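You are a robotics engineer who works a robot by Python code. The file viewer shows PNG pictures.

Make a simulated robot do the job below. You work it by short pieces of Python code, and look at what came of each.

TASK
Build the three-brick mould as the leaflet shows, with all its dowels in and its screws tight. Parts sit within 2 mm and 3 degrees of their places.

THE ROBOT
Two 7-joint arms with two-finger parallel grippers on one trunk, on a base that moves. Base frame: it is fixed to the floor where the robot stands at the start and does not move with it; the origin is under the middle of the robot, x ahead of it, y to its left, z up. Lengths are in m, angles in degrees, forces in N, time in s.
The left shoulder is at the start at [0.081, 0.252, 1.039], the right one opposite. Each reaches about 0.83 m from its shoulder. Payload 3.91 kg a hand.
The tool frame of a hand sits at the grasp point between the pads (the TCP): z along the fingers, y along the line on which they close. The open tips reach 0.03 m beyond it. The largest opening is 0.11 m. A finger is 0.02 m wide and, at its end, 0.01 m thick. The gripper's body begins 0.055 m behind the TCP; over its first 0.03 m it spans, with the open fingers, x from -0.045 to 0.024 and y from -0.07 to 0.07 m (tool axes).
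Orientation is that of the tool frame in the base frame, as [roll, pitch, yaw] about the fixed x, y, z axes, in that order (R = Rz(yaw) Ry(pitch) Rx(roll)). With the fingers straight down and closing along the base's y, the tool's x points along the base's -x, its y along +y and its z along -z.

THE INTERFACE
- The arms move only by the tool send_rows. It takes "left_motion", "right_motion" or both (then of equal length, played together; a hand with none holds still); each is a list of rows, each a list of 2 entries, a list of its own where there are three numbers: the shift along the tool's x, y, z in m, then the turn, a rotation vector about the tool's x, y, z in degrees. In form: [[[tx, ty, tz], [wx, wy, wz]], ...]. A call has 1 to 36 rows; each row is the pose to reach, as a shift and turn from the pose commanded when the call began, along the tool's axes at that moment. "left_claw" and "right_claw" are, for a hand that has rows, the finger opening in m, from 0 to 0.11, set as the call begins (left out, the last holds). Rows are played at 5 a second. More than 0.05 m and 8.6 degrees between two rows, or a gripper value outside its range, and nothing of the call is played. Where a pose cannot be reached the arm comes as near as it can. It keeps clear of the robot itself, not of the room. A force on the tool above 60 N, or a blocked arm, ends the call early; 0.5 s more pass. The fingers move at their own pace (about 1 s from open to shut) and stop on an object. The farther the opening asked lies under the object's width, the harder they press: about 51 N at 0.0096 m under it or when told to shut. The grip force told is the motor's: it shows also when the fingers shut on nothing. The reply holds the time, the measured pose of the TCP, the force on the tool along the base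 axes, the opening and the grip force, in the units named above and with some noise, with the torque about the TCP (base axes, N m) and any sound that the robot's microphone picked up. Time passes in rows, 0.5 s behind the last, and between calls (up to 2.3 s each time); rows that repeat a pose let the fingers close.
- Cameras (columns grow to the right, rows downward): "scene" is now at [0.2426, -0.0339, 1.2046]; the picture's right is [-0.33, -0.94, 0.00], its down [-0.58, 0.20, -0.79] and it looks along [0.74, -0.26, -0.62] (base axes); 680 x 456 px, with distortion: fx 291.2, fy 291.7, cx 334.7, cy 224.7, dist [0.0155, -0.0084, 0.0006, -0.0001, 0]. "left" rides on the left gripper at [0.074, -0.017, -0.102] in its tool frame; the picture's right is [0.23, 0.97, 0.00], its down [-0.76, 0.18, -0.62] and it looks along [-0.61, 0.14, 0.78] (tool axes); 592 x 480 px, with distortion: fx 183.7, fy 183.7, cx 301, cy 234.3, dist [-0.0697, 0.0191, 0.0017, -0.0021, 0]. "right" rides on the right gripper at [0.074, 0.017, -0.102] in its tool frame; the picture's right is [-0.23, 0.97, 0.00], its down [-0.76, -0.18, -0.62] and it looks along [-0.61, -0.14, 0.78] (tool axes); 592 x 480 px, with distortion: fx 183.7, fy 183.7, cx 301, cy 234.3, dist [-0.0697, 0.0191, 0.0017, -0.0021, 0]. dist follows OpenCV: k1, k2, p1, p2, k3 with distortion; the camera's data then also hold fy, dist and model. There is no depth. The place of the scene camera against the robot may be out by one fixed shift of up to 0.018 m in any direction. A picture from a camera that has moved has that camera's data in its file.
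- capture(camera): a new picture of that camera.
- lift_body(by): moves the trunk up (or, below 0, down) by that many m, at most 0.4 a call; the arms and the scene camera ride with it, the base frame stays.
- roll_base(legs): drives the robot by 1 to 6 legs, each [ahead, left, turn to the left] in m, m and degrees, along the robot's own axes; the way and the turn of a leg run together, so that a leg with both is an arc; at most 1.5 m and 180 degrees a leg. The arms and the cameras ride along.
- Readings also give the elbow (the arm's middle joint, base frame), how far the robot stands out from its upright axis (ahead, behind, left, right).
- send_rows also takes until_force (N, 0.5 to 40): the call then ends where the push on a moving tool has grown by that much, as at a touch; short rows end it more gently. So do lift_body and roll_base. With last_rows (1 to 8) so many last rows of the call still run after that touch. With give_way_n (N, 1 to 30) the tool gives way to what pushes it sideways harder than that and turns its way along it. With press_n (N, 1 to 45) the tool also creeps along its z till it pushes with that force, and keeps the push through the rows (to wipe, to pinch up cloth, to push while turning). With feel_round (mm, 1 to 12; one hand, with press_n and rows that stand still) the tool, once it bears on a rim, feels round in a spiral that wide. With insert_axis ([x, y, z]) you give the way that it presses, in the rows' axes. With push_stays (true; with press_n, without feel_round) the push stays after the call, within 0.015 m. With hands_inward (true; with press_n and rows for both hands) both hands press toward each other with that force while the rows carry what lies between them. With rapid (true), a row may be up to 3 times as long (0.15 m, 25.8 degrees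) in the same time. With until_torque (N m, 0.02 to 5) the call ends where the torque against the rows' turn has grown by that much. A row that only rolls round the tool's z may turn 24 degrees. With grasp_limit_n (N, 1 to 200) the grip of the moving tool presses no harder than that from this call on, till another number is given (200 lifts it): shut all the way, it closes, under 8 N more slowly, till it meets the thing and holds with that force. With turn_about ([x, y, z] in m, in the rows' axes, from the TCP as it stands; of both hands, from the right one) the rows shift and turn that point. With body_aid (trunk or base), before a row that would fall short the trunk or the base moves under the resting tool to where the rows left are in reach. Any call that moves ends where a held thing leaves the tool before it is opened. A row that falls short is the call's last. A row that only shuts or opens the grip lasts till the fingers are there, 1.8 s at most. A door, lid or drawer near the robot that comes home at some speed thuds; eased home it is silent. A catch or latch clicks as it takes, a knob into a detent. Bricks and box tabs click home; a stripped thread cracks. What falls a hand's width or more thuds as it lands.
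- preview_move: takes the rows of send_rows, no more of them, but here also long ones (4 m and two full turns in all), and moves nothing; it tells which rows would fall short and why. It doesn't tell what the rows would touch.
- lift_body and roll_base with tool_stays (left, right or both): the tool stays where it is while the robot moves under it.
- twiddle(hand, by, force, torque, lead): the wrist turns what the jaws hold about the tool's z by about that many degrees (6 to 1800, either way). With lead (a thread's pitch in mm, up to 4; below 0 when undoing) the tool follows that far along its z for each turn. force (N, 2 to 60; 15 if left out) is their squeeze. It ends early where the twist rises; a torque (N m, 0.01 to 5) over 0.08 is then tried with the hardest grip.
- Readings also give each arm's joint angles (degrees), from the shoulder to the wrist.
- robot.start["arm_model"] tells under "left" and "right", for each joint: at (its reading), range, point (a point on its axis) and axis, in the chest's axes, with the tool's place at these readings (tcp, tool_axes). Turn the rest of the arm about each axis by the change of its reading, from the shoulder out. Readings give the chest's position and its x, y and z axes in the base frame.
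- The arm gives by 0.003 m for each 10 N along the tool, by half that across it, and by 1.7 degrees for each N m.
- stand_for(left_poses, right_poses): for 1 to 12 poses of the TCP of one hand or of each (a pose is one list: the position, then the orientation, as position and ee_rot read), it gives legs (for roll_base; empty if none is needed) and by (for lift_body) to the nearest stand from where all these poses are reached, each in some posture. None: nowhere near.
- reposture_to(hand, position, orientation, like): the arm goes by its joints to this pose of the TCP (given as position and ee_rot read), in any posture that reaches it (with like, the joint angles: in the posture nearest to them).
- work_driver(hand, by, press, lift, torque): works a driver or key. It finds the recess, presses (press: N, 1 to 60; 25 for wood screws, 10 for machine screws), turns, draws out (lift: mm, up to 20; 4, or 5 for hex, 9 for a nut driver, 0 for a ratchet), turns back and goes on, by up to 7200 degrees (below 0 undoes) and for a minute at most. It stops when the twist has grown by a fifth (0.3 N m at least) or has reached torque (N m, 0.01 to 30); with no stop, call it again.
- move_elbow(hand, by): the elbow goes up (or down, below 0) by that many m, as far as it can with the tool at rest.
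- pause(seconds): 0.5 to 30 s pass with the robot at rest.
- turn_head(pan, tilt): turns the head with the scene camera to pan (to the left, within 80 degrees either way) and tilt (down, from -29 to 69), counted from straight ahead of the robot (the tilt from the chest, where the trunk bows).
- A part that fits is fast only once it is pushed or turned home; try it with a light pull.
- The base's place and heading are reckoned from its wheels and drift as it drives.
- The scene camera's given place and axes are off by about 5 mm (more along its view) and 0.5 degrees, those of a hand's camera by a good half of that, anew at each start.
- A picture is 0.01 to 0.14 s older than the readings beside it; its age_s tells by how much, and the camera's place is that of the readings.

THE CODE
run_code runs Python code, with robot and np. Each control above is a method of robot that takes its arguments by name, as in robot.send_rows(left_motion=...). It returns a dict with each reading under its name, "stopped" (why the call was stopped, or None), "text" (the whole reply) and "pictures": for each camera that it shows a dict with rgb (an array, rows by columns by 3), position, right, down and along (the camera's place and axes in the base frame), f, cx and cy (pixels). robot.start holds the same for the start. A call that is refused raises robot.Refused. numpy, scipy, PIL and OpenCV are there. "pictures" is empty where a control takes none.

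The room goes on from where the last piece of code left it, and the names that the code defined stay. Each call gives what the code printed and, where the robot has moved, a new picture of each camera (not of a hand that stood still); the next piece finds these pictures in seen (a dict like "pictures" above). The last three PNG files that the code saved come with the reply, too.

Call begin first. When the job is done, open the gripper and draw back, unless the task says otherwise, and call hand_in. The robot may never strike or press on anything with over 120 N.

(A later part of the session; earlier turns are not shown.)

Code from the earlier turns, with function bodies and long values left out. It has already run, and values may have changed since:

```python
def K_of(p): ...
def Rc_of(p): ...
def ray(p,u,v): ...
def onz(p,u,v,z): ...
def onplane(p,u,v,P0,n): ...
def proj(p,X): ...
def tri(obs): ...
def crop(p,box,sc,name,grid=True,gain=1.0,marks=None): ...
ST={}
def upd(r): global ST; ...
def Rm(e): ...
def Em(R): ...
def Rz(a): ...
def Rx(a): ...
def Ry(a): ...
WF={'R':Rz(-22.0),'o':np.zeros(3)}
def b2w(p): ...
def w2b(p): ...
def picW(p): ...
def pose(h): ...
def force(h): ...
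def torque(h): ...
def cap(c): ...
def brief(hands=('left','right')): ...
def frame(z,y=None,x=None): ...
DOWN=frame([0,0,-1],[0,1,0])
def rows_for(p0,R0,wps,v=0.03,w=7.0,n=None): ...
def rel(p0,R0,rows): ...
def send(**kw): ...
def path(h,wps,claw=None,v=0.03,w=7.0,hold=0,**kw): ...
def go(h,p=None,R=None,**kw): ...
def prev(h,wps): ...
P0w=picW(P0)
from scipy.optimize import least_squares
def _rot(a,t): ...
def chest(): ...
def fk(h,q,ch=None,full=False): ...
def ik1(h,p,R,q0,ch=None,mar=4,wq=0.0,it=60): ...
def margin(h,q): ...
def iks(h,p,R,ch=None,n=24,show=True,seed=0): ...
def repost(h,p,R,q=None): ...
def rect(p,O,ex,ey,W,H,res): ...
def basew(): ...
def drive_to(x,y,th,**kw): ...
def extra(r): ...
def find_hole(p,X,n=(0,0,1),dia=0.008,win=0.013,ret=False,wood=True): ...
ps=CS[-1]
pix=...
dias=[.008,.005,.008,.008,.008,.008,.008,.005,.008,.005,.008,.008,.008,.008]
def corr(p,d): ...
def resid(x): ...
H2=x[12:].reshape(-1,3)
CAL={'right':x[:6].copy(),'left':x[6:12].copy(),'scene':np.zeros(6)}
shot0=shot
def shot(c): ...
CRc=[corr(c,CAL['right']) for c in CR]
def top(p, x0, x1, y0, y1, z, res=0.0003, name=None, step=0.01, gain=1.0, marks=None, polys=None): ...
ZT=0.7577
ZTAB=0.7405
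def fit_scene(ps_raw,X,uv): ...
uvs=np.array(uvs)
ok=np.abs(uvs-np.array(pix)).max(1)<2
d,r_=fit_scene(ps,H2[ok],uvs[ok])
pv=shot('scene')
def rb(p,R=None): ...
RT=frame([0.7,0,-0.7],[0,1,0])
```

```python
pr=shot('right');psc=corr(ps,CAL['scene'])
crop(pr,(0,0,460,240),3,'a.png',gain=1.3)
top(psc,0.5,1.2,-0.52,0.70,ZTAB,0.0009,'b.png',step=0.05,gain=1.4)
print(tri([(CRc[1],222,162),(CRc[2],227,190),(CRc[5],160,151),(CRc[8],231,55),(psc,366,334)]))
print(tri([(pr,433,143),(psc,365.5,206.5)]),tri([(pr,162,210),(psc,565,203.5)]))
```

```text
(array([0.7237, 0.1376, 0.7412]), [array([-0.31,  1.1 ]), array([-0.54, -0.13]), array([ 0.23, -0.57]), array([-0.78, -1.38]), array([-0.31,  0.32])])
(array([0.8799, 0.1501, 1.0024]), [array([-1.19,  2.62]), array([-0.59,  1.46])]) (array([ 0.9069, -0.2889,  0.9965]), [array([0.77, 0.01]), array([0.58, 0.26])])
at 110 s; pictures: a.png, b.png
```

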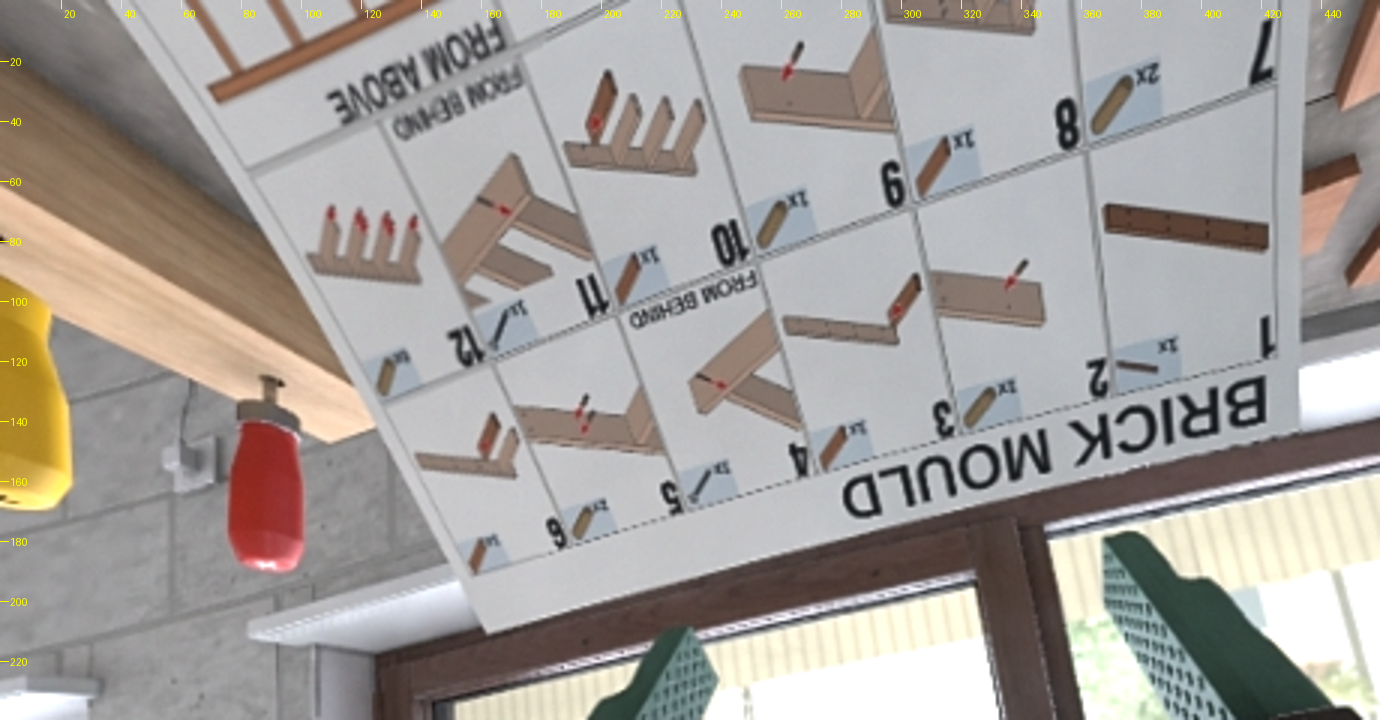

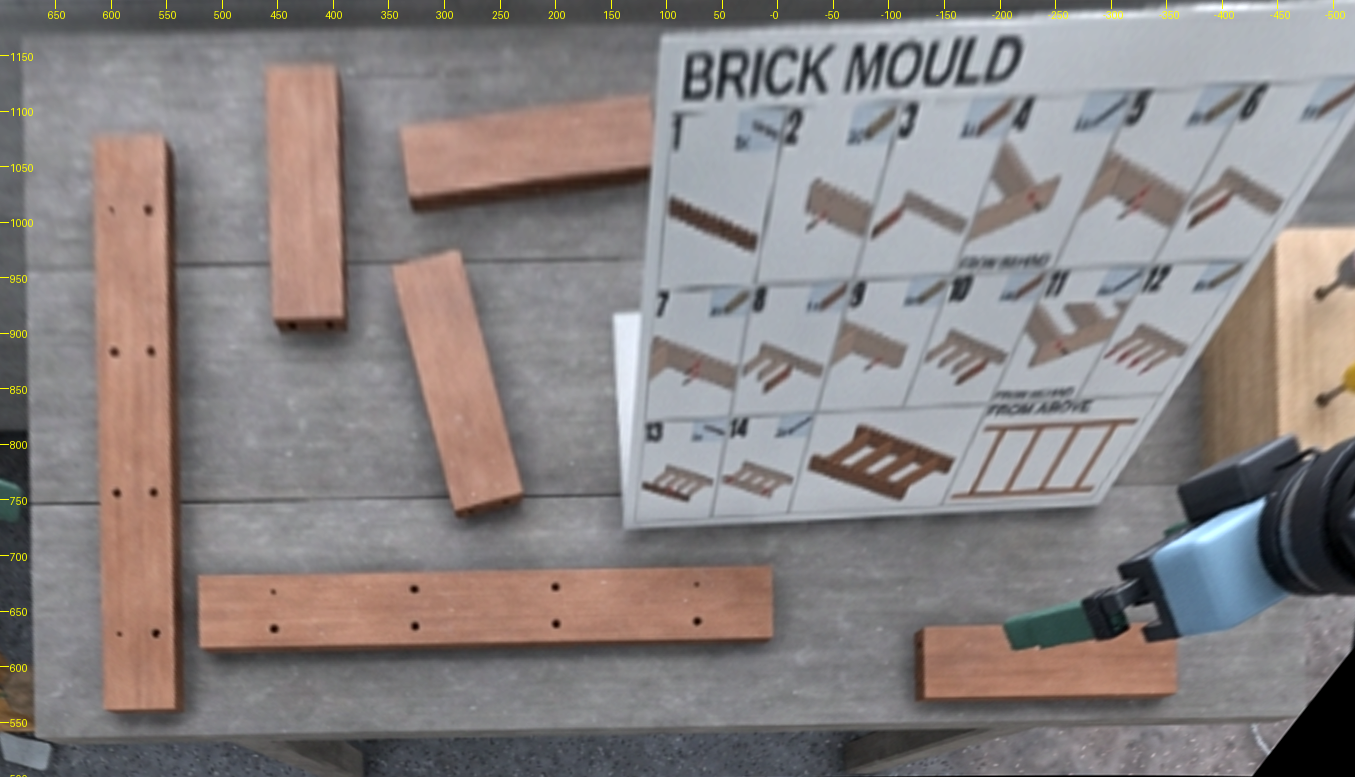

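```python
REF_A=[psc,shot('scene')]
drive_to(0.25,-0.15,0)
REF_B=shot('scene')
drive_to(0.27,-0.45,10)
drive_to(0.40,-0.72,50)
drive_to(0.66,-0.78,90)
```

```text
base [ 0.2416 -0.148  -0.4   ] None
base [ 0.2742 -0.4492 10.    ] None
base [ 0.4019 -0.7217 48.5   ] None
base [ 0.6605 -0.7829 89.9   ] None
at 124 s; pictures: scene, right, left
```

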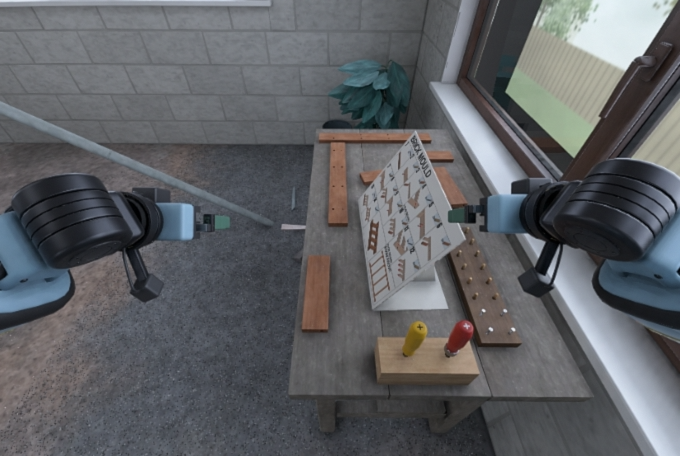

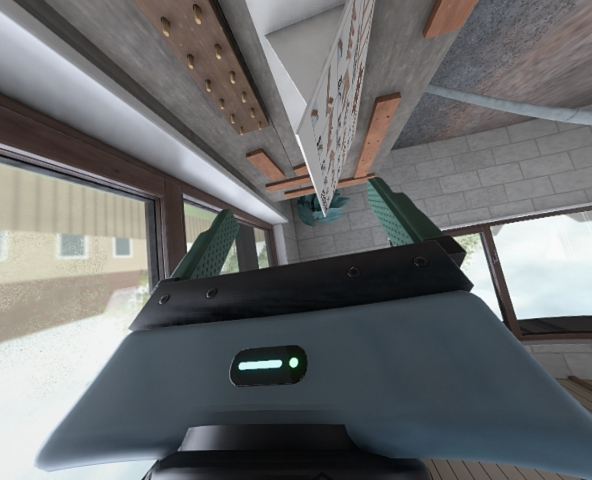

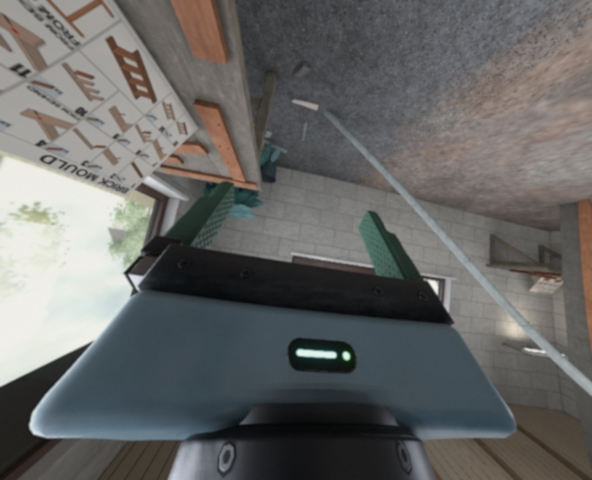

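```python
ps2=shot('scene');pl=shot('left')
n1=np.cross(ray(ps2,272,224),ray(ps2,2,107));
for uv in[(325,112),(400,190),(500,298),(588,390)]: print(onplane(pl,*uv,ps2['position'],n1))
for nm,uv,z in[('FR',(289,395),ZTAB),('BR',(594,398),ZTAB),('FL',(317,129),ZTAB),('leafBR',(372,310),ZTAB),('leafBL',(359,200),ZTAB),('side1 corner',(328,223),ZT)]: print(nm,onz(ps2,*uv,z))
crop(ps2,(270,180,610,420),4,'a.png',gain=1.4)
```

```text
[0.2467 0.686  0.0681]
[-0.2793  0.5396  0.5938]
[-1.0107  0.4686  1.1644]
[-1.2041  0.2818  1.5184]
FR [ 0.5778 -0.4843  0.7405]
BR [ 1.2047 -0.4842  0.7405]
FL [0.5794 0.659  0.7405]
leafBR [ 0.7651 -0.2925  0.7405]
leafBL [0.7548 0.1347 0.7405]
side1 corner [0.6474 0.0001 0.7577]
at 124 s; pictures: a.png
```

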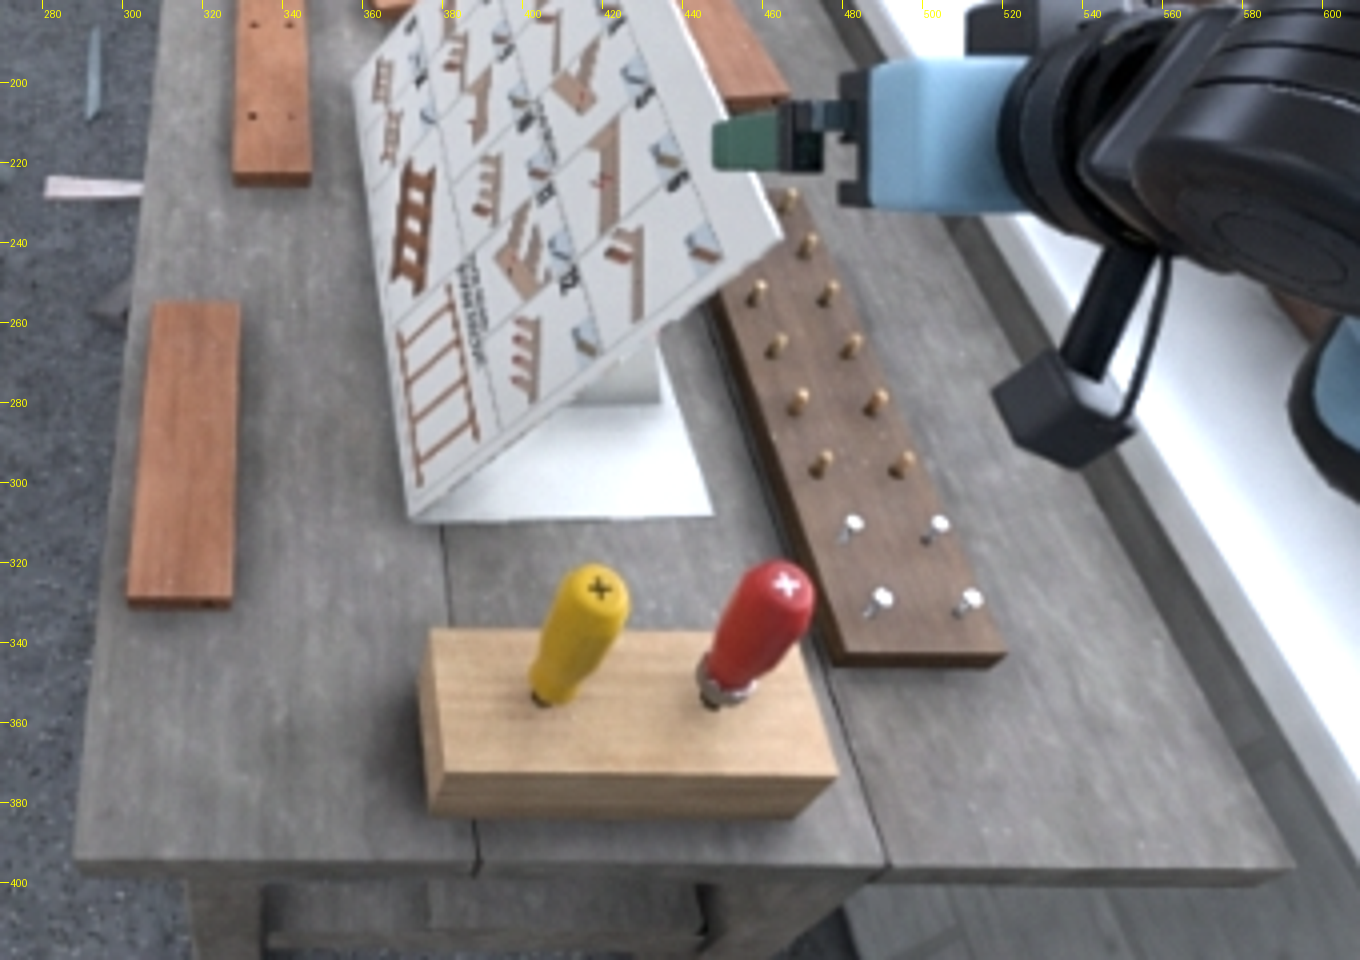

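```python
def xf_pic(p,t):   # new W coords = Rz(t2)@old + (t0,t1)
    q=dict(p);Q=Rz(np.degrees(t[2]));q['position']=Q@p['position']+[t[0],t[1],0]
    for k in('right','down','along'):q[k]=Q@np.array(p[k])
    return q
def apply_xf(t):
    Q=Rz(np.degrees(t[2]));Rn=WF['R']@Q.T;WF['o']=WF['o']-Rn@np.array([t[0],t[1],0]);WF['R']=Rn
def solve_xf(p,X,uv,fs=1.0):
    f=lambda t:(proj(xf_pic(p,t),X)-uv).ravel()
    s_=least_squares(f,np.zeros(3),loss='cauchy',f_scale=fs,x_scale=0.001,x0=None) if False else least_squares(f,least_squares(f,np.zeros(3),loss='soft_l1',x_scale=0.001).x,loss='cauchy',f_scale=fs,x_scale=0.001)
    return s_.x,f(s_.x).reshape(-1,2)
X=np.array([H2[0],H2[1],H2[2],H2[3],[0.9069,-0.2889,0.9965],[0.8799,0.1501,1.0024],[0.7237,0.1376,ZTAB],[0.7445,-0.288,ZTAB],[0.554,-0.475,ZTAB],[0.535,0.668,ZTAB]])
uv=np.array([(332.2,208),(341.5,208),(332.8,185.2),(341.5,185.2),(464.5,238.3),(415,131.5),(357.5,201),(371.5,309.5),(288,394),(317,129)])
t,r_=solve_xf(ps2,X,uv);print(t,np.round(r_,1));apply_xf(t);print(basew());brief()
ps2=xf_pic(ps2,t)
for nm,uv,z in[('FR',(288,394),ZTAB),('BR',(593,396),ZTAB),('rack',(477,342),0.76),('rack',(521,342.3),0.76),('rackb',(477.5,345.5),ZTAB),('blk',(380,372),0.82),('blkb',(376.3,383),ZTAB),('d',(475,294),0.775),('d',(495.5,294),0.775),('d',(466.5,228),0.775)]: print(nm,onz(ps2,*uv,z))
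```

```text
[-0.0238 -0.0011  0.008 ] [[-0.   0. ]
 [ 0.3  0.1]
 [-0.4  0.2]
 [-0.3  0.2]
 [ 6.7  6.7]
 [ 0.6 -1.2]
 [-0.2 -0.6]
 [ 0.9  0.7]
 [-0.5 -2.2]
 [-3.1 -0.6]]
[ 0.643  -0.7786 90.3606]
L [ 0.39   -0.3196  1.0797] z [ 0.002  0.706 -0.708] y [-1.     0.002 -0.001] F [ 0.3 -0.3 -0.3] T [ 0.01  0.03 -0.03] gap 0.1099 gf 0.0 J [56.4, 53.0, -44.8, 132.8, 35.1, -89.7, 58.3] el [ 0.14 -0.6   1.11]
R [ 0.8899 -0.3176  1.0981] z [-0.007  0.706 -0.708] y [-1.    -0.009  0.001] F [-0.5 -0.4  0.7] T [ 0.02  0.04 -0.02] gap 0.1101 gf 0.1 J [52.2, 46.9, -35.1, 133.3, 34.5, -97.0, 52.4] el [ 1.13 -0.58  1.08]
FR [ 0.5556 -0.479   0.7405]
BR [ 1.1849 -0.4719  0.7405]
rack [ 0.9726 -0.3723  0.76  ]
rack [ 1.072  -0.3709  0.76  ]
rackb [ 0.9807 -0.372   0.7405]
blk [ 0.738  -0.4597  0.82  ]
blkb [ 0.7397 -0.4554  0.7405]
d [ 1.0004 -0.2574  0.775 ]
d [ 1.0518 -0.2563  0.775 ]
d [ 1.0496 -0.0263  0.775 ]
at 124 s; pictures: none, as the robot has not moved
```

```python
def boxo(c,R,half): return (np.array(c,float),np.array(R,float),np.array(half,float))
def boxa(lo,hi): lo=np.array(lo,float);hi=np.array(hi,float);return ((lo+hi)/2,np.eye(3),(hi-lo)/2)
_u=np.array([0.1562,0.0125,0.2612]);_v=np.array([-0.0208,0.4256,0]);_Rl=frame(_u,_v)
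OBS={'leaf':boxo(np.array([0.7237,0.1376,0.7412])+_u/2-_v/2,_Rl,[0.004,0.216,0.155]),'strut':boxa([0.78,-0.2,0.74],[0.9,0.05,0.88]),
 'table':boxa([0.54,-0.48,0.68],[1.19,0.67,ZTAB]),'block':boxa([0.735,-0.46,0.74],[0.955,-0.375,0.825]),'yel':boxa([0.78,-0.44,0.82],[0.82,-0.40,0.95]),'red':boxa([0.865,-0.44,0.82],[0.905,-0.40,0.95]),
 'wall':boxa([1.265,-3,0],[1.5,3,3]),'sill':boxa([1.21,-0.9,0.72],[1.3,1.25,0.765]),'handle':boxa([1.2,-0.05,1.1],[1.3,0.15,1.4])}
def spheres(h,q,ch=None):
    p,R,pts,_=fk(h,q,ch,True);S=[]
    for t in np.linspace(0.2,1,5):S.append((pts[1]+(pts[3]-pts[1])*t,0.065,'up'))
    for t in np.linspace(0.15,1,7):S.append((pts[3]+(pts[5]-pts[3])*t,0.06 if t<0.75 else 0.052,'fore'))
    S.append((p+R@[0,0,-0.135],0.045,'wrist'))
    for y in(-0.05,0,0.05):
        for z in(-0.075,-0.1):S.append((p+R@[-0.008,y,z],0.03,'body'))
    S.append((p+R@[0.08,0.017 if h=='right' else -0.017,-0.112],0.026,'cam'))
    return S
def clear(h,q,ch=None,obs=None,skip=()):
    best=(9,'','')
    S=spheres(h,q,ch);P=np.array([s_[0] for s_ in S]);rr=np.array([s_[1] for s_ in S])
    for k,(c,R,hf) in (obs or OBS).items():
        if k in skip: continue
        d=np.linalg.norm(np.maximum(np.abs((P-c)@R)-hf,0),axis=1)-rr;i=d.argmin()
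        if d[i]<best[0]:best=(round(float(d[i]),3),k,S[i][2])
    return best
def sim(h,wps,q=None,ch=None,start=None,verbose=True):
    p0,R0=start or pose(h);q=np.array(ST[h+'_joint angles'] if q is None else q,float);worst=(9,);em=0;mm=999
    for p,R in rows_for(p0,R0,wps,0.03,8):
        q,e=ik1(h,p,R,q,ch,mar=1,it=15);em=max(em,e);mm=min(mm,margin(h,q).min());c=clear(h,q,ch)
        if c[0]<worst[0]:worst=c
    if verbose:print('sim',h,'err %.4f'%em,'margin %.0f'%mm,'clear',worst,'q',np.round(q))
    return q,em,worst
def chest_at(x,y,th):
    b=basew();cp,cR=chest();Q=Rz(th-b[2]);return Q@(cp-[b[0],b[1],0])+[x,y,0],Q@cR
print(clear('right',ST['right_joint angles']))
ch=chest_at(0.68,-0.64,90)
for tl in(0,20):
  for X in([1.0,-0.026,0.80],[1.05,-0.026,0.80],[1.0,-0.257,0.80],[1.05,-0.35,0.81]):
    R_=Rz(90)@Ry(-tl)@DOWN
    q,e=ik1('right',np.array(X),R_,ST['right_joint angles'],ch);print(tl,X,np.round(q),round(e,4),clear('right',q,ch,skip=('table',)),np.round(fk('right',q,ch,True)[2][3],2))
```

```text
(0.073, 'wall', 'up')
0 [1.0, -0.026, 0.8] [ 71.  15. -52.  23.  52. -73.   4.] 0.0105 (0.018, 'strut', 'body') [ 1.   -0.33  1.1 ]
0 [1.05, -0.026, 0.8] [ 70.  20. -52.  26.  53. -74.   1.] 0.0167 (0.065, 'strut', 'body') [ 1.02 -0.34  1.09]
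0 [1.0, -0.257, 0.8] [ 33.  48. -43. 102.  49. -86.  37.] 0.0 (0.034, 'wall', 'up') [ 1.17 -0.51  1.03]
0 [1.05, -0.35, 0.81] [ 15.  64. -36. 117.  52. -77.  41.] 0.0 (-0.026, 'wall', 'up') [ 1.23 -0.59  1.09]
20 [1.0, -0.026, 0.8] [ 57.  26. -46.  53.  42. -62.  17.] 0.0 (0.02, 'strut', 'body') [ 1.06 -0.39  1.05]
20 [1.05, -0.026, 0.8] [ 57.  29. -45.  50.  46. -60.  10.] 0.0 (0.07, 'strut', 'body') [ 1.08 -0.39  1.05]
20 [1.0, -0.257, 0.8] [ 23.  53. -42. 112.  32. -68.  47.] 0.0 (0.011, 'wall', 'up') [ 1.19 -0.56  1.04]
20 [1.05, -0.35, 0.81] [  2.  71. -35. 125.  29. -56.  57.] 0.0 (-0.043, 'wall', 'up') [ 1.24 -0.62  1.12]
at 124 s; pictures: none, as the robot has not moved
```

```python
OBS['strut']=boxa([0.78,-0.16,0.74],[0.895,0.02,0.88])
for st,Xs in [((0.66,-0.64,90),([1.0,-0.026,0.80],[1.05,-0.026,0.80],[1.0,-0.12,0.80],[1.05,-0.12,0.80],[1.05,-0.12,1.05])),((0.66,-0.76,85),([1.0,-0.165,0.80],[1.05,-0.165,0.80],[1.0,-0.257,0.80],[1.05,-0.257,0.80],[1.05,-0.257,1.05])),((0.66,-0.84,85),([1.0,-0.30,0.80],[1.05,-0.35,0.81],[1.0,-0.35,0.81],[1.05,-0.35,1.05]))]:
  ch=chest_at(*st);print(st)
  for X in Xs:
    R_=Rz(90)@Ry(-15)@DOWN
    q,e=ik1('right',np.array(X),R_,[70,45,-70,90,50,-75,40],ch);print('  ',X,np.round(q),round(e,4),clear('right',q,ch,skip=('table',)),np.round(fk('right',q,ch,True)[2][3],2))
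```

```text
(0.66, -0.64, 90)
   [1.0, -0.026, 0.8] [ 68.  29. -69.  46.  62. -58.  17.] 0.0 (0.025, 'strut', 'body') [ 1.05 -0.36  1.09]
   [1.05, -0.026, 0.8] [ 68.  31. -68.  40.  66. -57.   8.] 0.0 (0.075, 'strut', 'body') [ 1.06 -0.36  1.09]
   [1.0, -0.12, 0.8] [ 59.  46. -71.  79.  55. -61.  36.] 0.0 (0.025, 'strut', 'body') [ 1.13 -0.43  1.08]
   [1.05, -0.12, 0.8] [ 59.  50. -70.  76.  59. -58.  29.] 0.0 (0.051, 'wall', 'up') [ 1.15 -0.44  1.09]
   [1.05, -0.12, 1.05] [ 78.  60. -61.  96.  72. -87.  32.] 0.0 (0.012, 'wall', 'up') [ 1.19 -0.44  1.19]
(0.66, -0.76, 85)
   [1.0, -0.165, 0.8] [ 69.  24. -70.  44.  61. -59.  16.] 0.0 (0.027, 'strut', 'body') [ 1.04 -0.5   1.09]
   [1.05, -0.165, 0.8] [ 69.  25. -69.  38.  65. -57.   7.] 0.0 (0.076, 'strut', 'body') [ 1.05 -0.5   1.09]
   [1.0, -0.257, 0.8] [ 61.  41. -72.  78.  54. -62.  34.] 0.0 (0.043, 'block', 'cam') [ 1.13 -0.57  1.08]
   [1.05, -0.257, 0.8] [ 61.  44. -71.  75.  58. -59.  27.] 0.0 (0.056, 'wall', 'up') [ 1.14 -0.58  1.09]
   [1.05, -0.257, 1.05] [ 80.  54. -62.  95.  71. -88.  31.] 0.0 (0.016, 'wall', 'up') [ 1.18 -0.58  1.18]
(0.66, -0.84, 85)
   [1.0, -0.3, 0.8] [ 64.  35. -71.  67.  56. -61.  28.] 0.0 (0.042, 'block', 'cam') [ 1.1  -0.62  1.08]
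   [1.05, -0.35, 0.81] [ 60.  47. -71.  80.  58. -60.  29.] 0.0 (0.044, 'wall', 'up') [ 1.16 -0.67  1.09]
   [1.0, -0.35, 0.81] [ 60.  44. -72.  83.  53. -63.  37.] 0.0 (0.025, 'red', 'body') [ 1.14 -0.66  1.08]
   [1.05, -0.35, 1.05] [ 79.  56. -62.  98.  71. -88.  32.] 0.0 (0.009, 'wall', 'up') [ 1.19 -0.67  1.18]
at 124 s; pictures: none, as the robot has not moved
```

```python
RR=Rz(90)@Ry(-15)@DOWN
def sgo(h,wps,minclear=0.012,skip=(),**kw):
    if isinstance(wps,tuple):wps=[wps]
    p0,R0=pose(h);q=np.array(ST[h+'_joint angles'],float);worst=(9,);em=0
    for p,R in rows_for(p0,R0,wps,0.03,8):
        q,e=ik1(h,p,R,q,mar=1,it=15);em=max(em,e);c=clear(h,q,skip=skip)
        if c[0]<worst[0]:worst=c
    if worst[0]<minclear or em>0.003: raise RuntimeError('unsafe %s err %.4f q %s'%(worst,em,np.round(q)))
    return path(h,wps,**kw)
sgo('right',[([1.0,-0.22,1.08],RR),([1.025,-0.23,0.90],RR)],claw=0.06,hold=2)
RK=[shot('right')];brief('right');print(clear('right',ST['right_joint angles']))
sgo('right',[([1.025,-0.2,0.85],RR)],hold=2);RK.append(shot('right'))
sgo('right',[([1.03,-0.3,0.85],Rz(-15)@RR)],hold=2);RK.append(shot('right'));brief('right')
crop(RK[1],(150,0,450,260),4,'a.png');crop(RK[2],(150,0,450,260),4,'b.png')
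```

```text
R [ 1.0241 -0.23    0.8983] z [ 0.001  0.259 -0.966] y [-1.    -0.001 -0.002] F [ 0.1 -0.3 -1. ] T [0.01 0.02 0.  ] gap 0.0602 gf 0.1 J [51.1, 43.0, -37.2, 81.5, 49.0, -82.3, 20.2] el [ 1.11 -0.58  1.07]
(0.04, 'leaf', 'body')
R [ 1.0304 -0.2984  0.8515] z [ 0.067  0.252 -0.965] y [-0.965  0.262  0.002] F [ 0.2 -0.5 -0.4] T [ 0.   -0.01  0.  ] gap 0.0602 gf 0.2 J [37.4, 48.6, -35.4, 94.4, 43.6, -79.7, 42.5] el [ 1.13 -0.63  1.05]
at 129 s; pictures: scene, right, a.png, b.png
```

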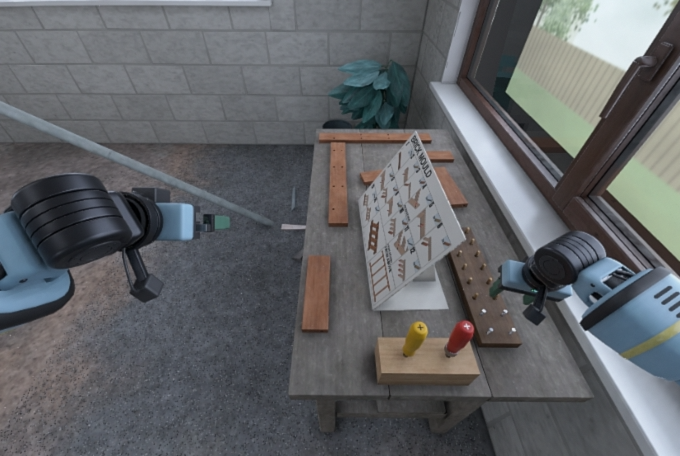

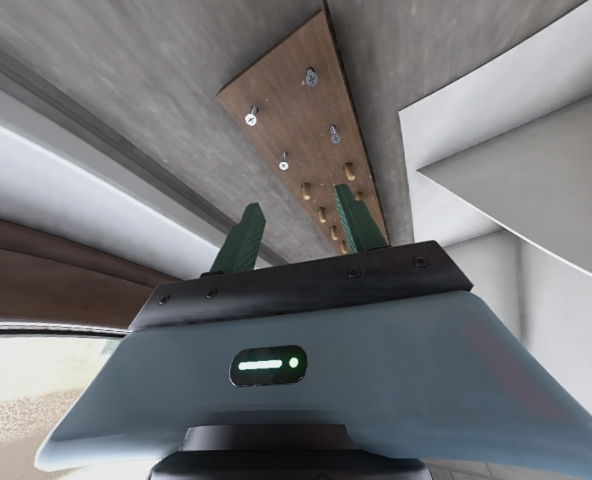

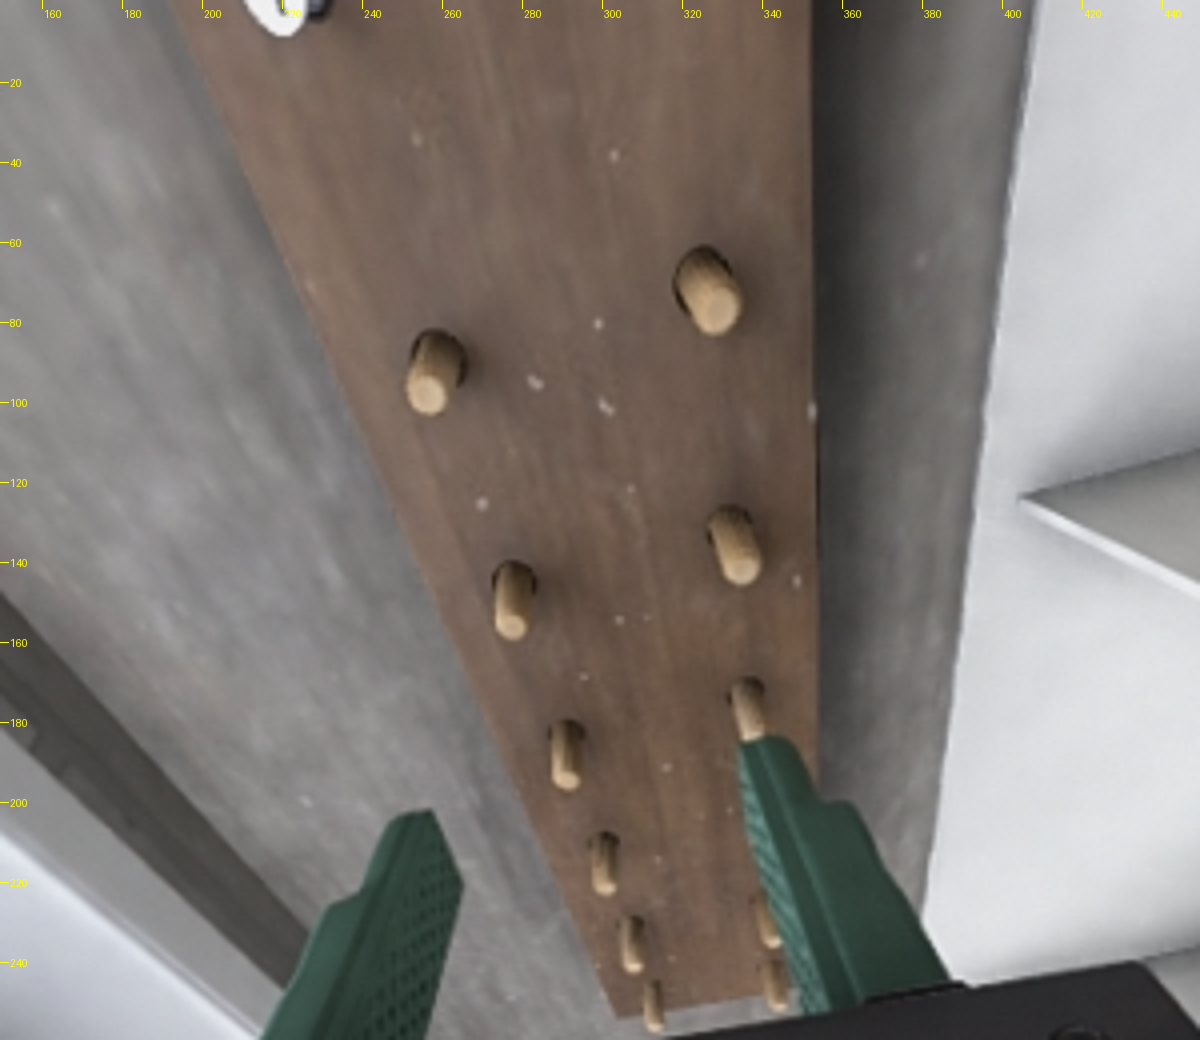

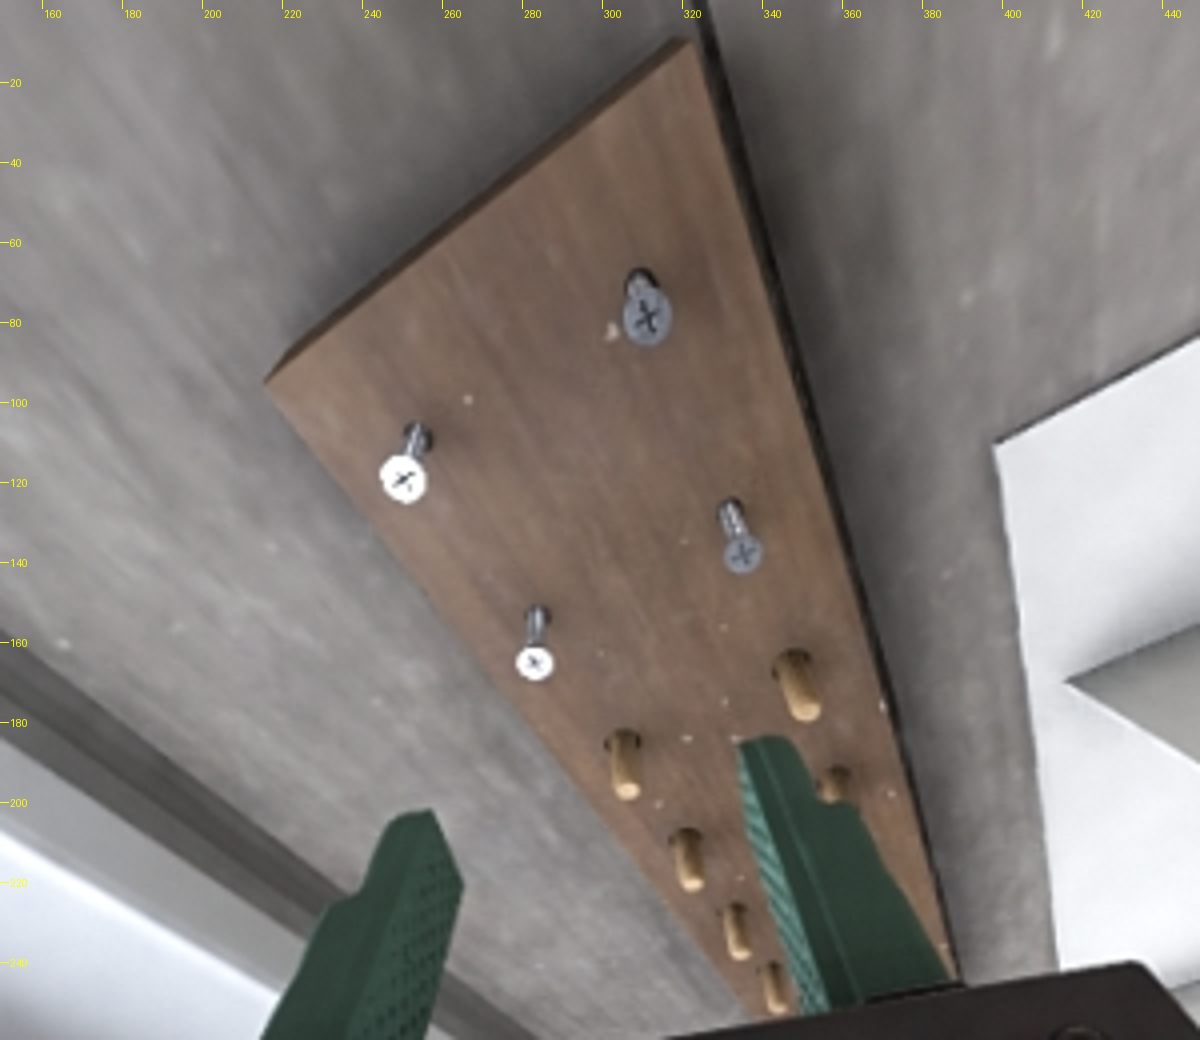

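```python
print('Atop',tri([(RK[1],328.5,78),(RK[2],351,176.5)]));print('Abase',tri([(RK[1],325.5,70),(RK[2],347.5,166.5)]))
print('Btop',tri([(RK[1],256.3,97.8),(RK[2],306.3,196.8)]));print('Bbase',tri([(RK[1],258.5,90),(RK[2],305.2,185.5)]))
def t2w(p,v): return p['tp']+np.array(v)@p['tR'].T
c=RK[2]
mk=proj(c,t2w(c,[[sx*0.01,sy*0.0301,0.03] for sx in(-1,1) for sy in(-1,1)]+[[0.01,sy*0.0301,0.0] for sy in(-1,1)]))
crop(c,(220,165,380,270),8,'a.png',marks=mk,gain=1.5)
crop(RK[0],(200,40,400,240),5,'b.png')
```

```text
Atop (array([ 0.9852, -0.26  ,  0.7791]), [array([-0.75, -0.02]), array([ 0.51, -0.07])])
Abase (array([ 0.9848, -0.2615,  0.7636]), [array([-0.8 , -0.02]), array([ 0.55, -0.09])])
Btop (array([ 1.0359, -0.2609,  0.7816]), [array([-0.61,  0.06]), array([ 0.36, -0.13])])
Bbase (array([ 1.0359, -0.2607,  0.7622]), [array([-0.23,  0.02]), array([ 0.15, -0.05])])
at 129 s; pictures: a.png, b.png
```

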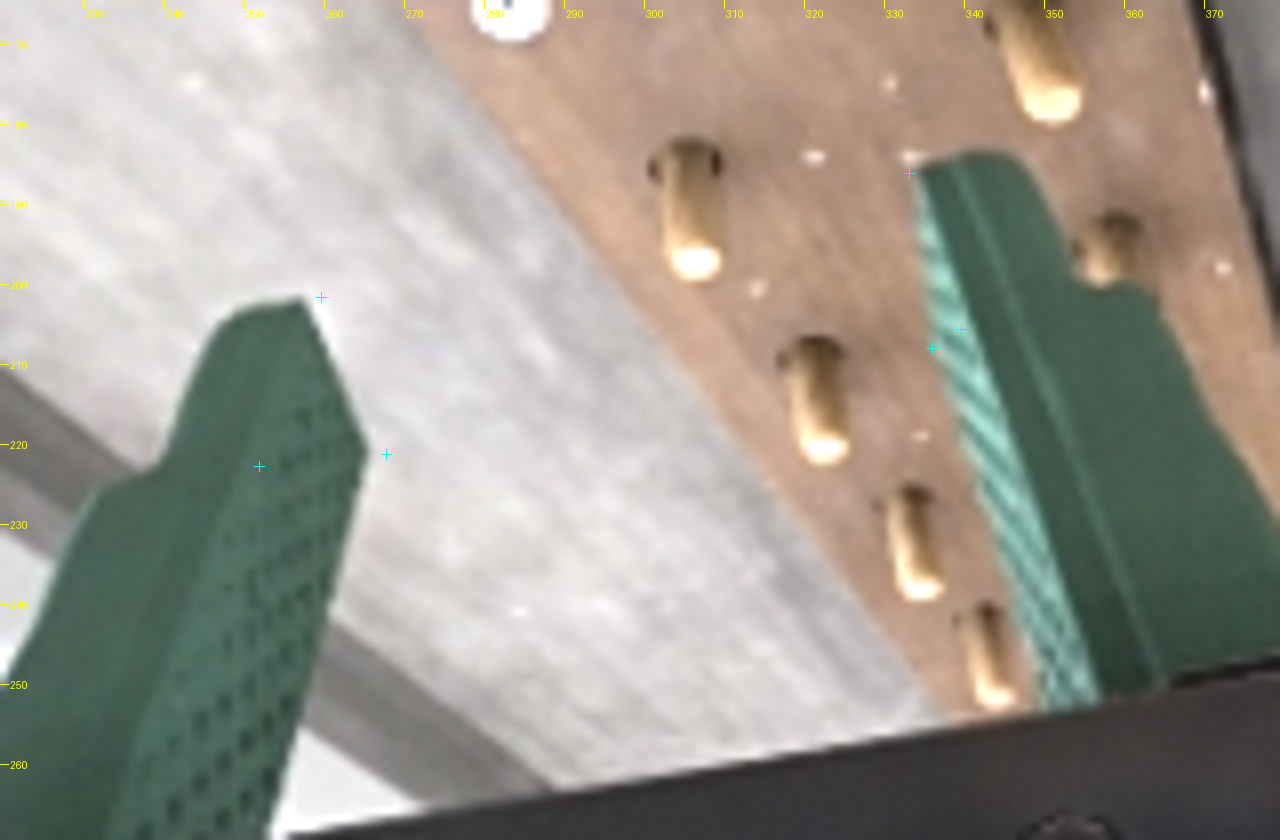

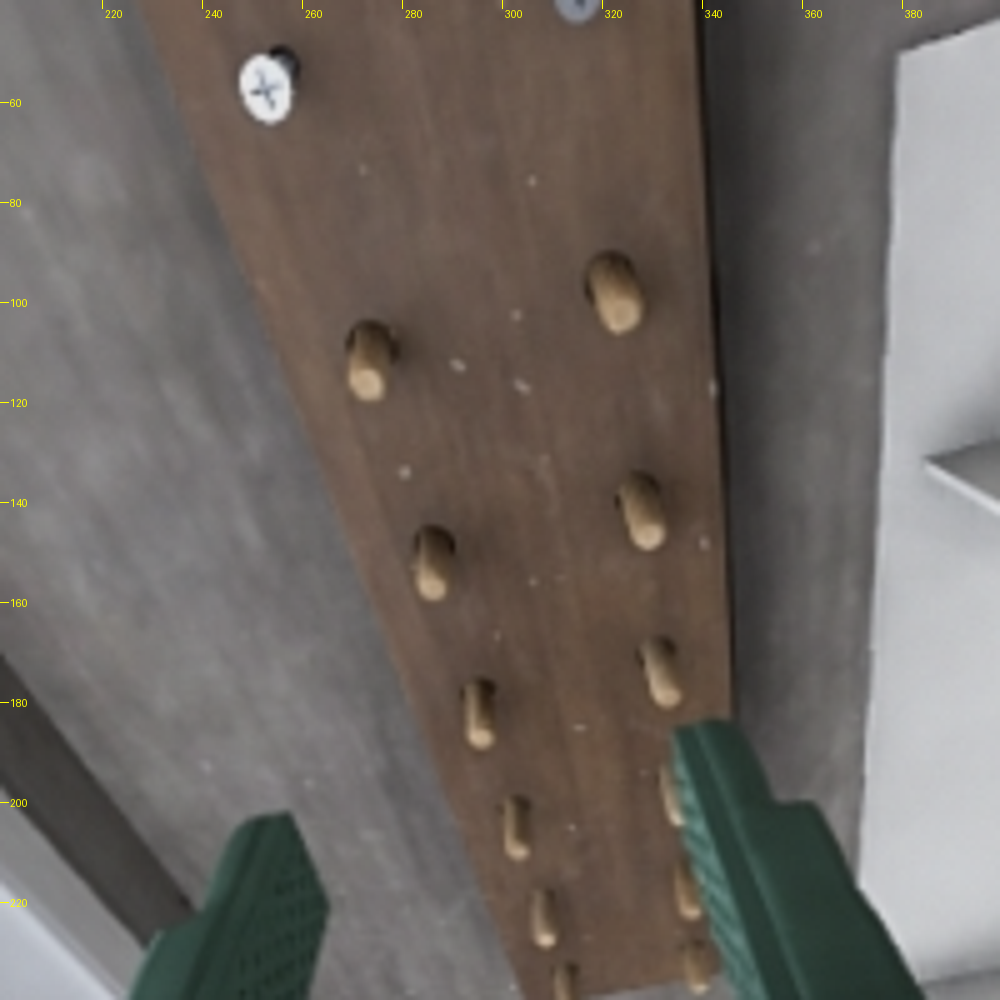

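```python
c=RK[2]
print(tri([(RK[0],253,57),(RK[2],283,165)]),tri([(RK[0],273,116),(RK[1],256.3,97.8),(RK[2],306.3,196.8)]),tri([(RK[0],323.5,102.5),(RK[1],328.5,78),(RK[2],351,176.5)]))
print('spot',tri([(RK[0],303.6,116.3),(RK[1],300.5,100.7),(RK[2],321,184)]),tri([(RK[0],291,112),(RK[1],283,94.7),(RK[2],314,200.3)]),'plate',tri([(RK[0],379.3,49.5),(RK[2],398.5,110.3)]))
ZR=0.7625
XS=np.array([onz(c,215.5,94.3,ZR),onz(c,322.5,10.5,ZR),onz(c,398.5,110.3,0.742),onz(c,311.5,78.5,0.785),onz(c,250.3,119,0.785),onz(c,335,137.5,0.785),onz(c,283,165,0.785)]);print(XS)
uvS=np.array([(521,342.3),(477,342),(447.5,307.8),(490.3,328.5),(512.6,328.5),(483.2,309.8),(504.7,310)])
p2=shot('scene');raw2=p2['raw']
okk=ok.copy()
def f(z):
    d=z[:6];t=z[6:9]
    a=proj(corr(ps,d),H2[okk])-uvs[okk]
    b=proj(corr(raw2,d),XS)-uvS
    cc=proj(xf_pic(corr(raw2,d),t),X9)-uv9
    return np.r_[a.ravel(),b.ravel(),cc.ravel(),d[:3]/0.02,d[3:]/np.radians(1)]
X9=np.array([H2[0],H2[1],H2[2],H2[3],[0.7237,0.1376,ZTAB],[0.6212,0.0102,ZT],[0.6835,0.0105,ZT]]);uv9=np.array([(332.2,208),(341.5,208),(332.8,185.2),(341.5,185.2),(357.5,201),(327.6,222.3),(347,222.3)])
s_=least_squares(f,np.r_[CAL['scene'],0,0,0],x_scale=0.001);print(s_.x[:3]*1000,np.degrees(s_.x[3:6]),s_.x[6:]);print(np.round(f(s_.x)[:-6].reshape(-1,2),1).T)
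```

```text
(array([ 1.0363, -0.3076,  0.7839]), [array([-0.53, -0.09]), array([ 0.44, -0.08])]) (array([ 1.0356, -0.2614,  0.7821]), [array([-0.21,  0.52]), array([-0.53, -0.63]), array([ 0.47, -0.21])]) (array([ 0.9852, -0.2606,  0.7796]), [array([0.04, 0.68]), array([-0.76, -0.87]), array([ 0.46, -0.17])])
spot (array([ 1.0108, -0.2481,  0.761 ]), [array([-4.25, -0.37]), array([-6.25, -1.9 ]), array([ 8.4 , -0.39])]) (array([ 1.0192, -0.2658,  0.7995]), [array([-3.  ,  2.06]), array([-7.42, -4.25]), array([ 7.13, -1.14])]) plate (array([ 0.9226, -0.2823,  0.7426]), [array([-0.1 ,  0.02]), array([ 0.1 , -0.03])])
[[ 1.0555 -0.3747  0.7625]
 [ 0.9665 -0.3746  0.7625]
 [ 0.9225 -0.2819  0.742 ]
 [ 0.9867 -0.3531  0.785 ]
 [ 1.0365 -0.3528  0.785 ]
 [ 0.9866 -0.3089  0.785 ]
 [ 1.0363 -0.3083  0.785 ]]
[22.8087  6.2117  7.4256] [-0.4943 -1.2053  0.1667] [ 0.0046  0.0131 -0.0027]
[[ 2.   0.5  0.6 -0.4 -0.2 -0.7 -0.4 -0.3 -0.   0.   0.2  0.5  0.4 -0.1  2.4 -1.3 -1.3 -0.4 -1.  -0.5 -0.   0.5 -0.3 -0.   0.5 -0.5 -0.1]
 [-0.1  0.  -0.2  0.1  0.  -0.1 -0.1  0.1  0.1  0.1  0.1 -0.3 -0.1  0.7  0.2  0.1 -0.2  0.  -0.1 -0.2  0.4  0.3 -0.1 -0.2 -0.9  0.2  0.1]]
at 129 s; pictures: none, as the robot has not moved
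```

```python
keep=[0,2,3,4,5,6]
def corrS(p,d,w):
    q=corr(p,d);q['position']=q['position']+w;return q
for sw,sc_ in((0.02,0.004),(1e-5,0.02),(0.02,0.02)):
  def f(z):
    d=z[:6];t=z[6:9];w=z[9:12]
    a=proj(corrS(ps,d,w),H2[okk])-uvs[okk]
    b=proj(corrS(raw2,d,w),XS[keep])-uvS[keep]
    cc=proj(xf_pic(corrS(raw2,d,w),t),X9)-uv9
    return np.r_[a.ravel(),b.ravel(),cc.ravel(),0.3*d[:3]/sc_,0.3*d[3:]/np.radians(0.5),0.3*w/sw]
  s_=least_squares(f,np.zeros(12),x_scale=0.001,loss='soft_l1',f_scale=0.5);print(round(s_.cost,2),s_.x[:3]*1000,np.degrees(s_.x[3:6]),s_.x[6:9],s_.x[9:]*1000);print(np.round(f(s_.x)[:-9].reshape(-1,2),1).T)
```

```text
1.0 [ 1.6305 -1.6366  1.6417] [-0.492  -0.1279 -0.3751] [0.0131 0.0049 0.0026] [-4.794  -7.6259 -0.0905]
[[ 0.4  0.1  0.1 -0.2 -0.1 -0.2 -0.1  0.1  0.2 -0.1  0.  -0.  -0.1 -0.2  0.4 -0.1 -0.   0.2 -0.1  0.1  0.5 -0.2 -0.   0.1 -0.3 -0.2]
 [ 0.1 -0.1 -0.1 -0.   0.1 -0.2 -0.1 -0.  -0.   0.2  0.1 -0.   0.   0.1  0.2 -0.5 -0.2  0.1  0.1  0.2  0.3  0.1  0.1 -0.6 -0.3 -0.1]]
4.02 [21.8201  8.1875  7.5954] [-0.3473 -1.1774  0.1488] [ 0.0051  0.0125 -0.0033] [-0.0006 -0.0004 -0.    ]
[[ 2.3  0.8  0.9 -0.2  0.  -0.6 -0.3 -0.3 -0.1  0.1  0.3  0.6  0.5  0.4 -1.  -0.9  0.1 -0.6 -0.1 -0.   0.5 -0.3 -0.   0.5 -0.5 -0.1]
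 [-0.   0.1 -0.2  0.1  0.  -0.1 -0.1  0.1  0.1  0.1  0.1 -0.3 -0.1  0.7  0.1 -0.2  0.  -0.1 -0.2  0.3  0.2 -0.  -0.2 -0.9  0.   0. ]]
0.97 [ 2.5367 -2.0286  2.0588] [-0.544  -0.1726 -0.3469] [0.0128 0.0055 0.0024] [-4.7228 -7.3909 -0.0244]
[[ 0.4  0.1  0.1 -0.2 -0.1 -0.2 -0.1  0.1  0.2 -0.1  0.  -0.  -0.1 -0.2  0.4 -0.1 -0.   0.2 -0.1  0.1  0.5 -0.2 -0.   0.2 -0.3 -0.2]
 [ 0.1 -0.1 -0.1 -0.   0.1 -0.2 -0.1 -0.  -0.   0.2  0.2 -0.1  0.   0.2  0.2 -0.4 -0.1  0.1  0.1  0.2  0.3  0.1  0.1 -0.6 -0.2 -0. ]]
at 129 s; pictures: none, as the robot has not moved
```

```python
sw,sc_=0.02,0.004
s_=least_squares(f,np.zeros(12),x_scale=0.001,loss='soft_l1',f_scale=0.5)
CAL['scene']=s_.x[:6].copy();CALW=s_.x[9:12].copy();t=s_.x[6:9].copy()
def shot(c):
    p=shot0(c);q=corr(p,CAL[c])
    if c=='scene':q['position']=q['position']+CALW
    q['raw']=p;q['base']=basew();return q
apply_xf(t)
RK=[xf_pic(c,t) for c in RK]
REF_S=shot('scene');REF_A=[corrS(ps,CAL['scene'],CALW),corrS(REF_A[1]['raw'],CAL['scene'],CALW)]
print(basew())
c=RK[2];print(np.array([onz(c,215.5,94.3,ZR),onz(c,322.5,10.5,ZR),onz(c,347.5,166.5,ZR),onz(c,305.2,185.5,ZR),onz(c,309.5,70,ZR),onz(c,254,109,ZR),onz(c,332.3,126.8,ZR),onz(c,284,153.5,ZR)]))
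top(REF_S,0.5,1.25,-0.52,0.70,ZTAB,0.0009,'a.png',step=0.05,gain=1.4)
top(RK[0],0.96,1.09,-0.36,0.03,ZR,0.0003,'b.png',step=0.01,gain=1.4)
```

```text
[ 0.6582 -0.772  90.5091]
[[ 1.0695 -0.367   0.7625]
 [ 0.9806 -0.3672  0.7625]
 [ 0.9991 -0.2534  0.7625]
 [ 1.0498 -0.2534  0.7625]
 [ 0.9998 -0.3456  0.7625]
 [ 1.0506 -0.3444  0.7625]
 [ 0.9993 -0.2998  0.7625]
 [ 1.0502 -0.2989  0.7625]]
at 129 s; pictures: a.png, b.png
```

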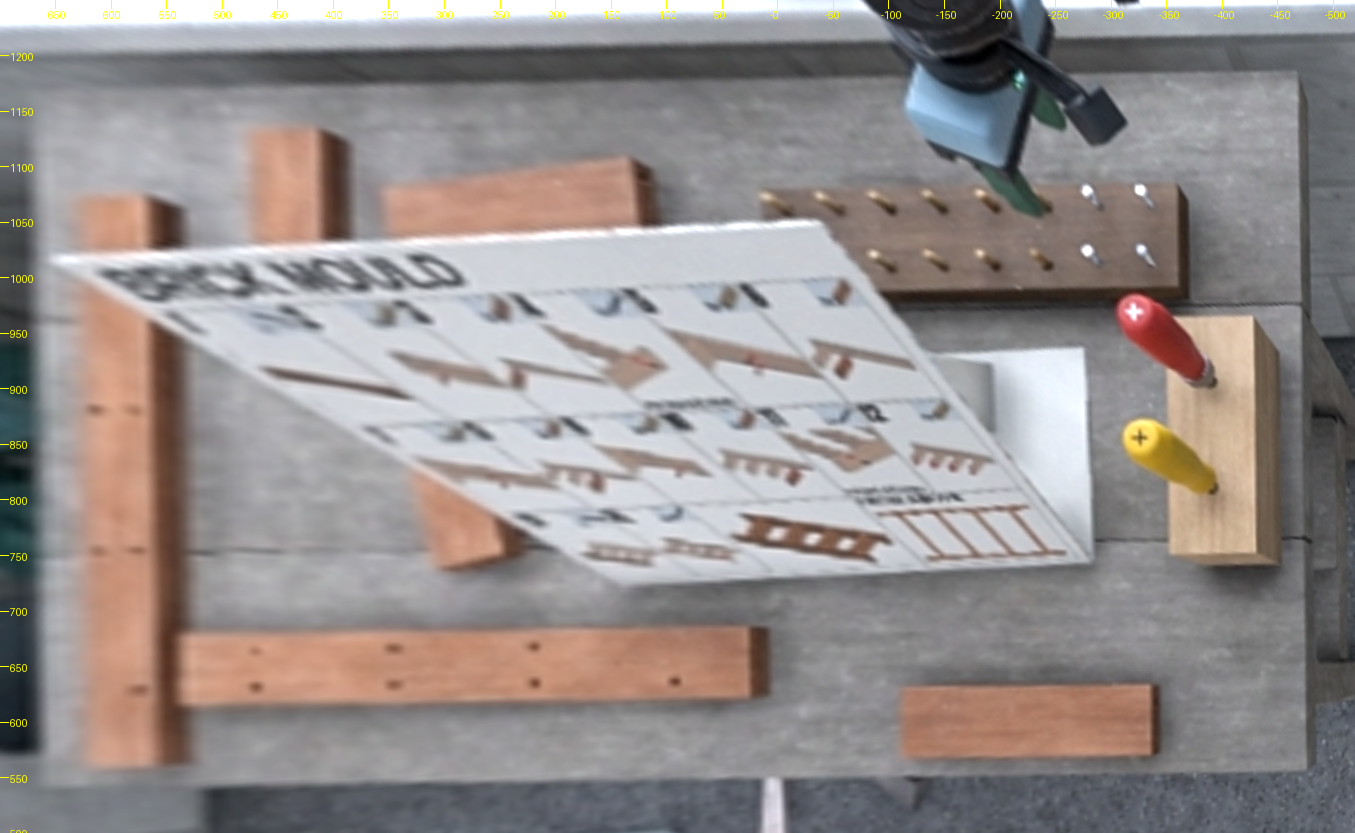

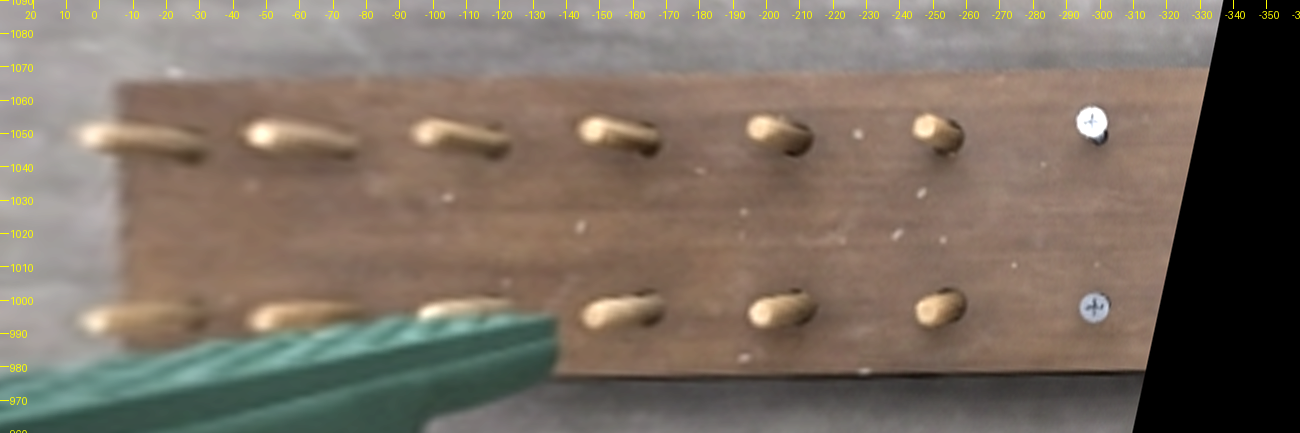

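```python
RRk=Rz(90.85)@Ry(-15)@DOWN
sgo('right',[([1.023,-0.2,0.85],RRk)],claw=0.11,hold=2)
sgo('right',[([1.023,-0.193,0.81],RRk)],hold=2,skip=('table',))
c=shot('right');brief('right')
crop(c,(150,60,450,280),4,'a.png',marks=proj(c,[[0.978,-0.187,ZR],[1.068,-0.187,ZR],[0.978,-0.25,ZR],[1.068,-0.25,ZR]]))
```

```text
R [ 1.0224 -0.1918  0.8104] z [-0.001  0.262 -0.965] y [-1.    -0.015 -0.003] F [-0.1 -0.   0.5] T [-0.03 -0.    0.03] gap 0.1097 gf 0.0 J [52.5, 33.1, -41.3, 61.9, 44.5, -69.7, 14.0] el [ 1.08 -0.54  1.04]
at 131 s; pictures: scene, right, a.png
```

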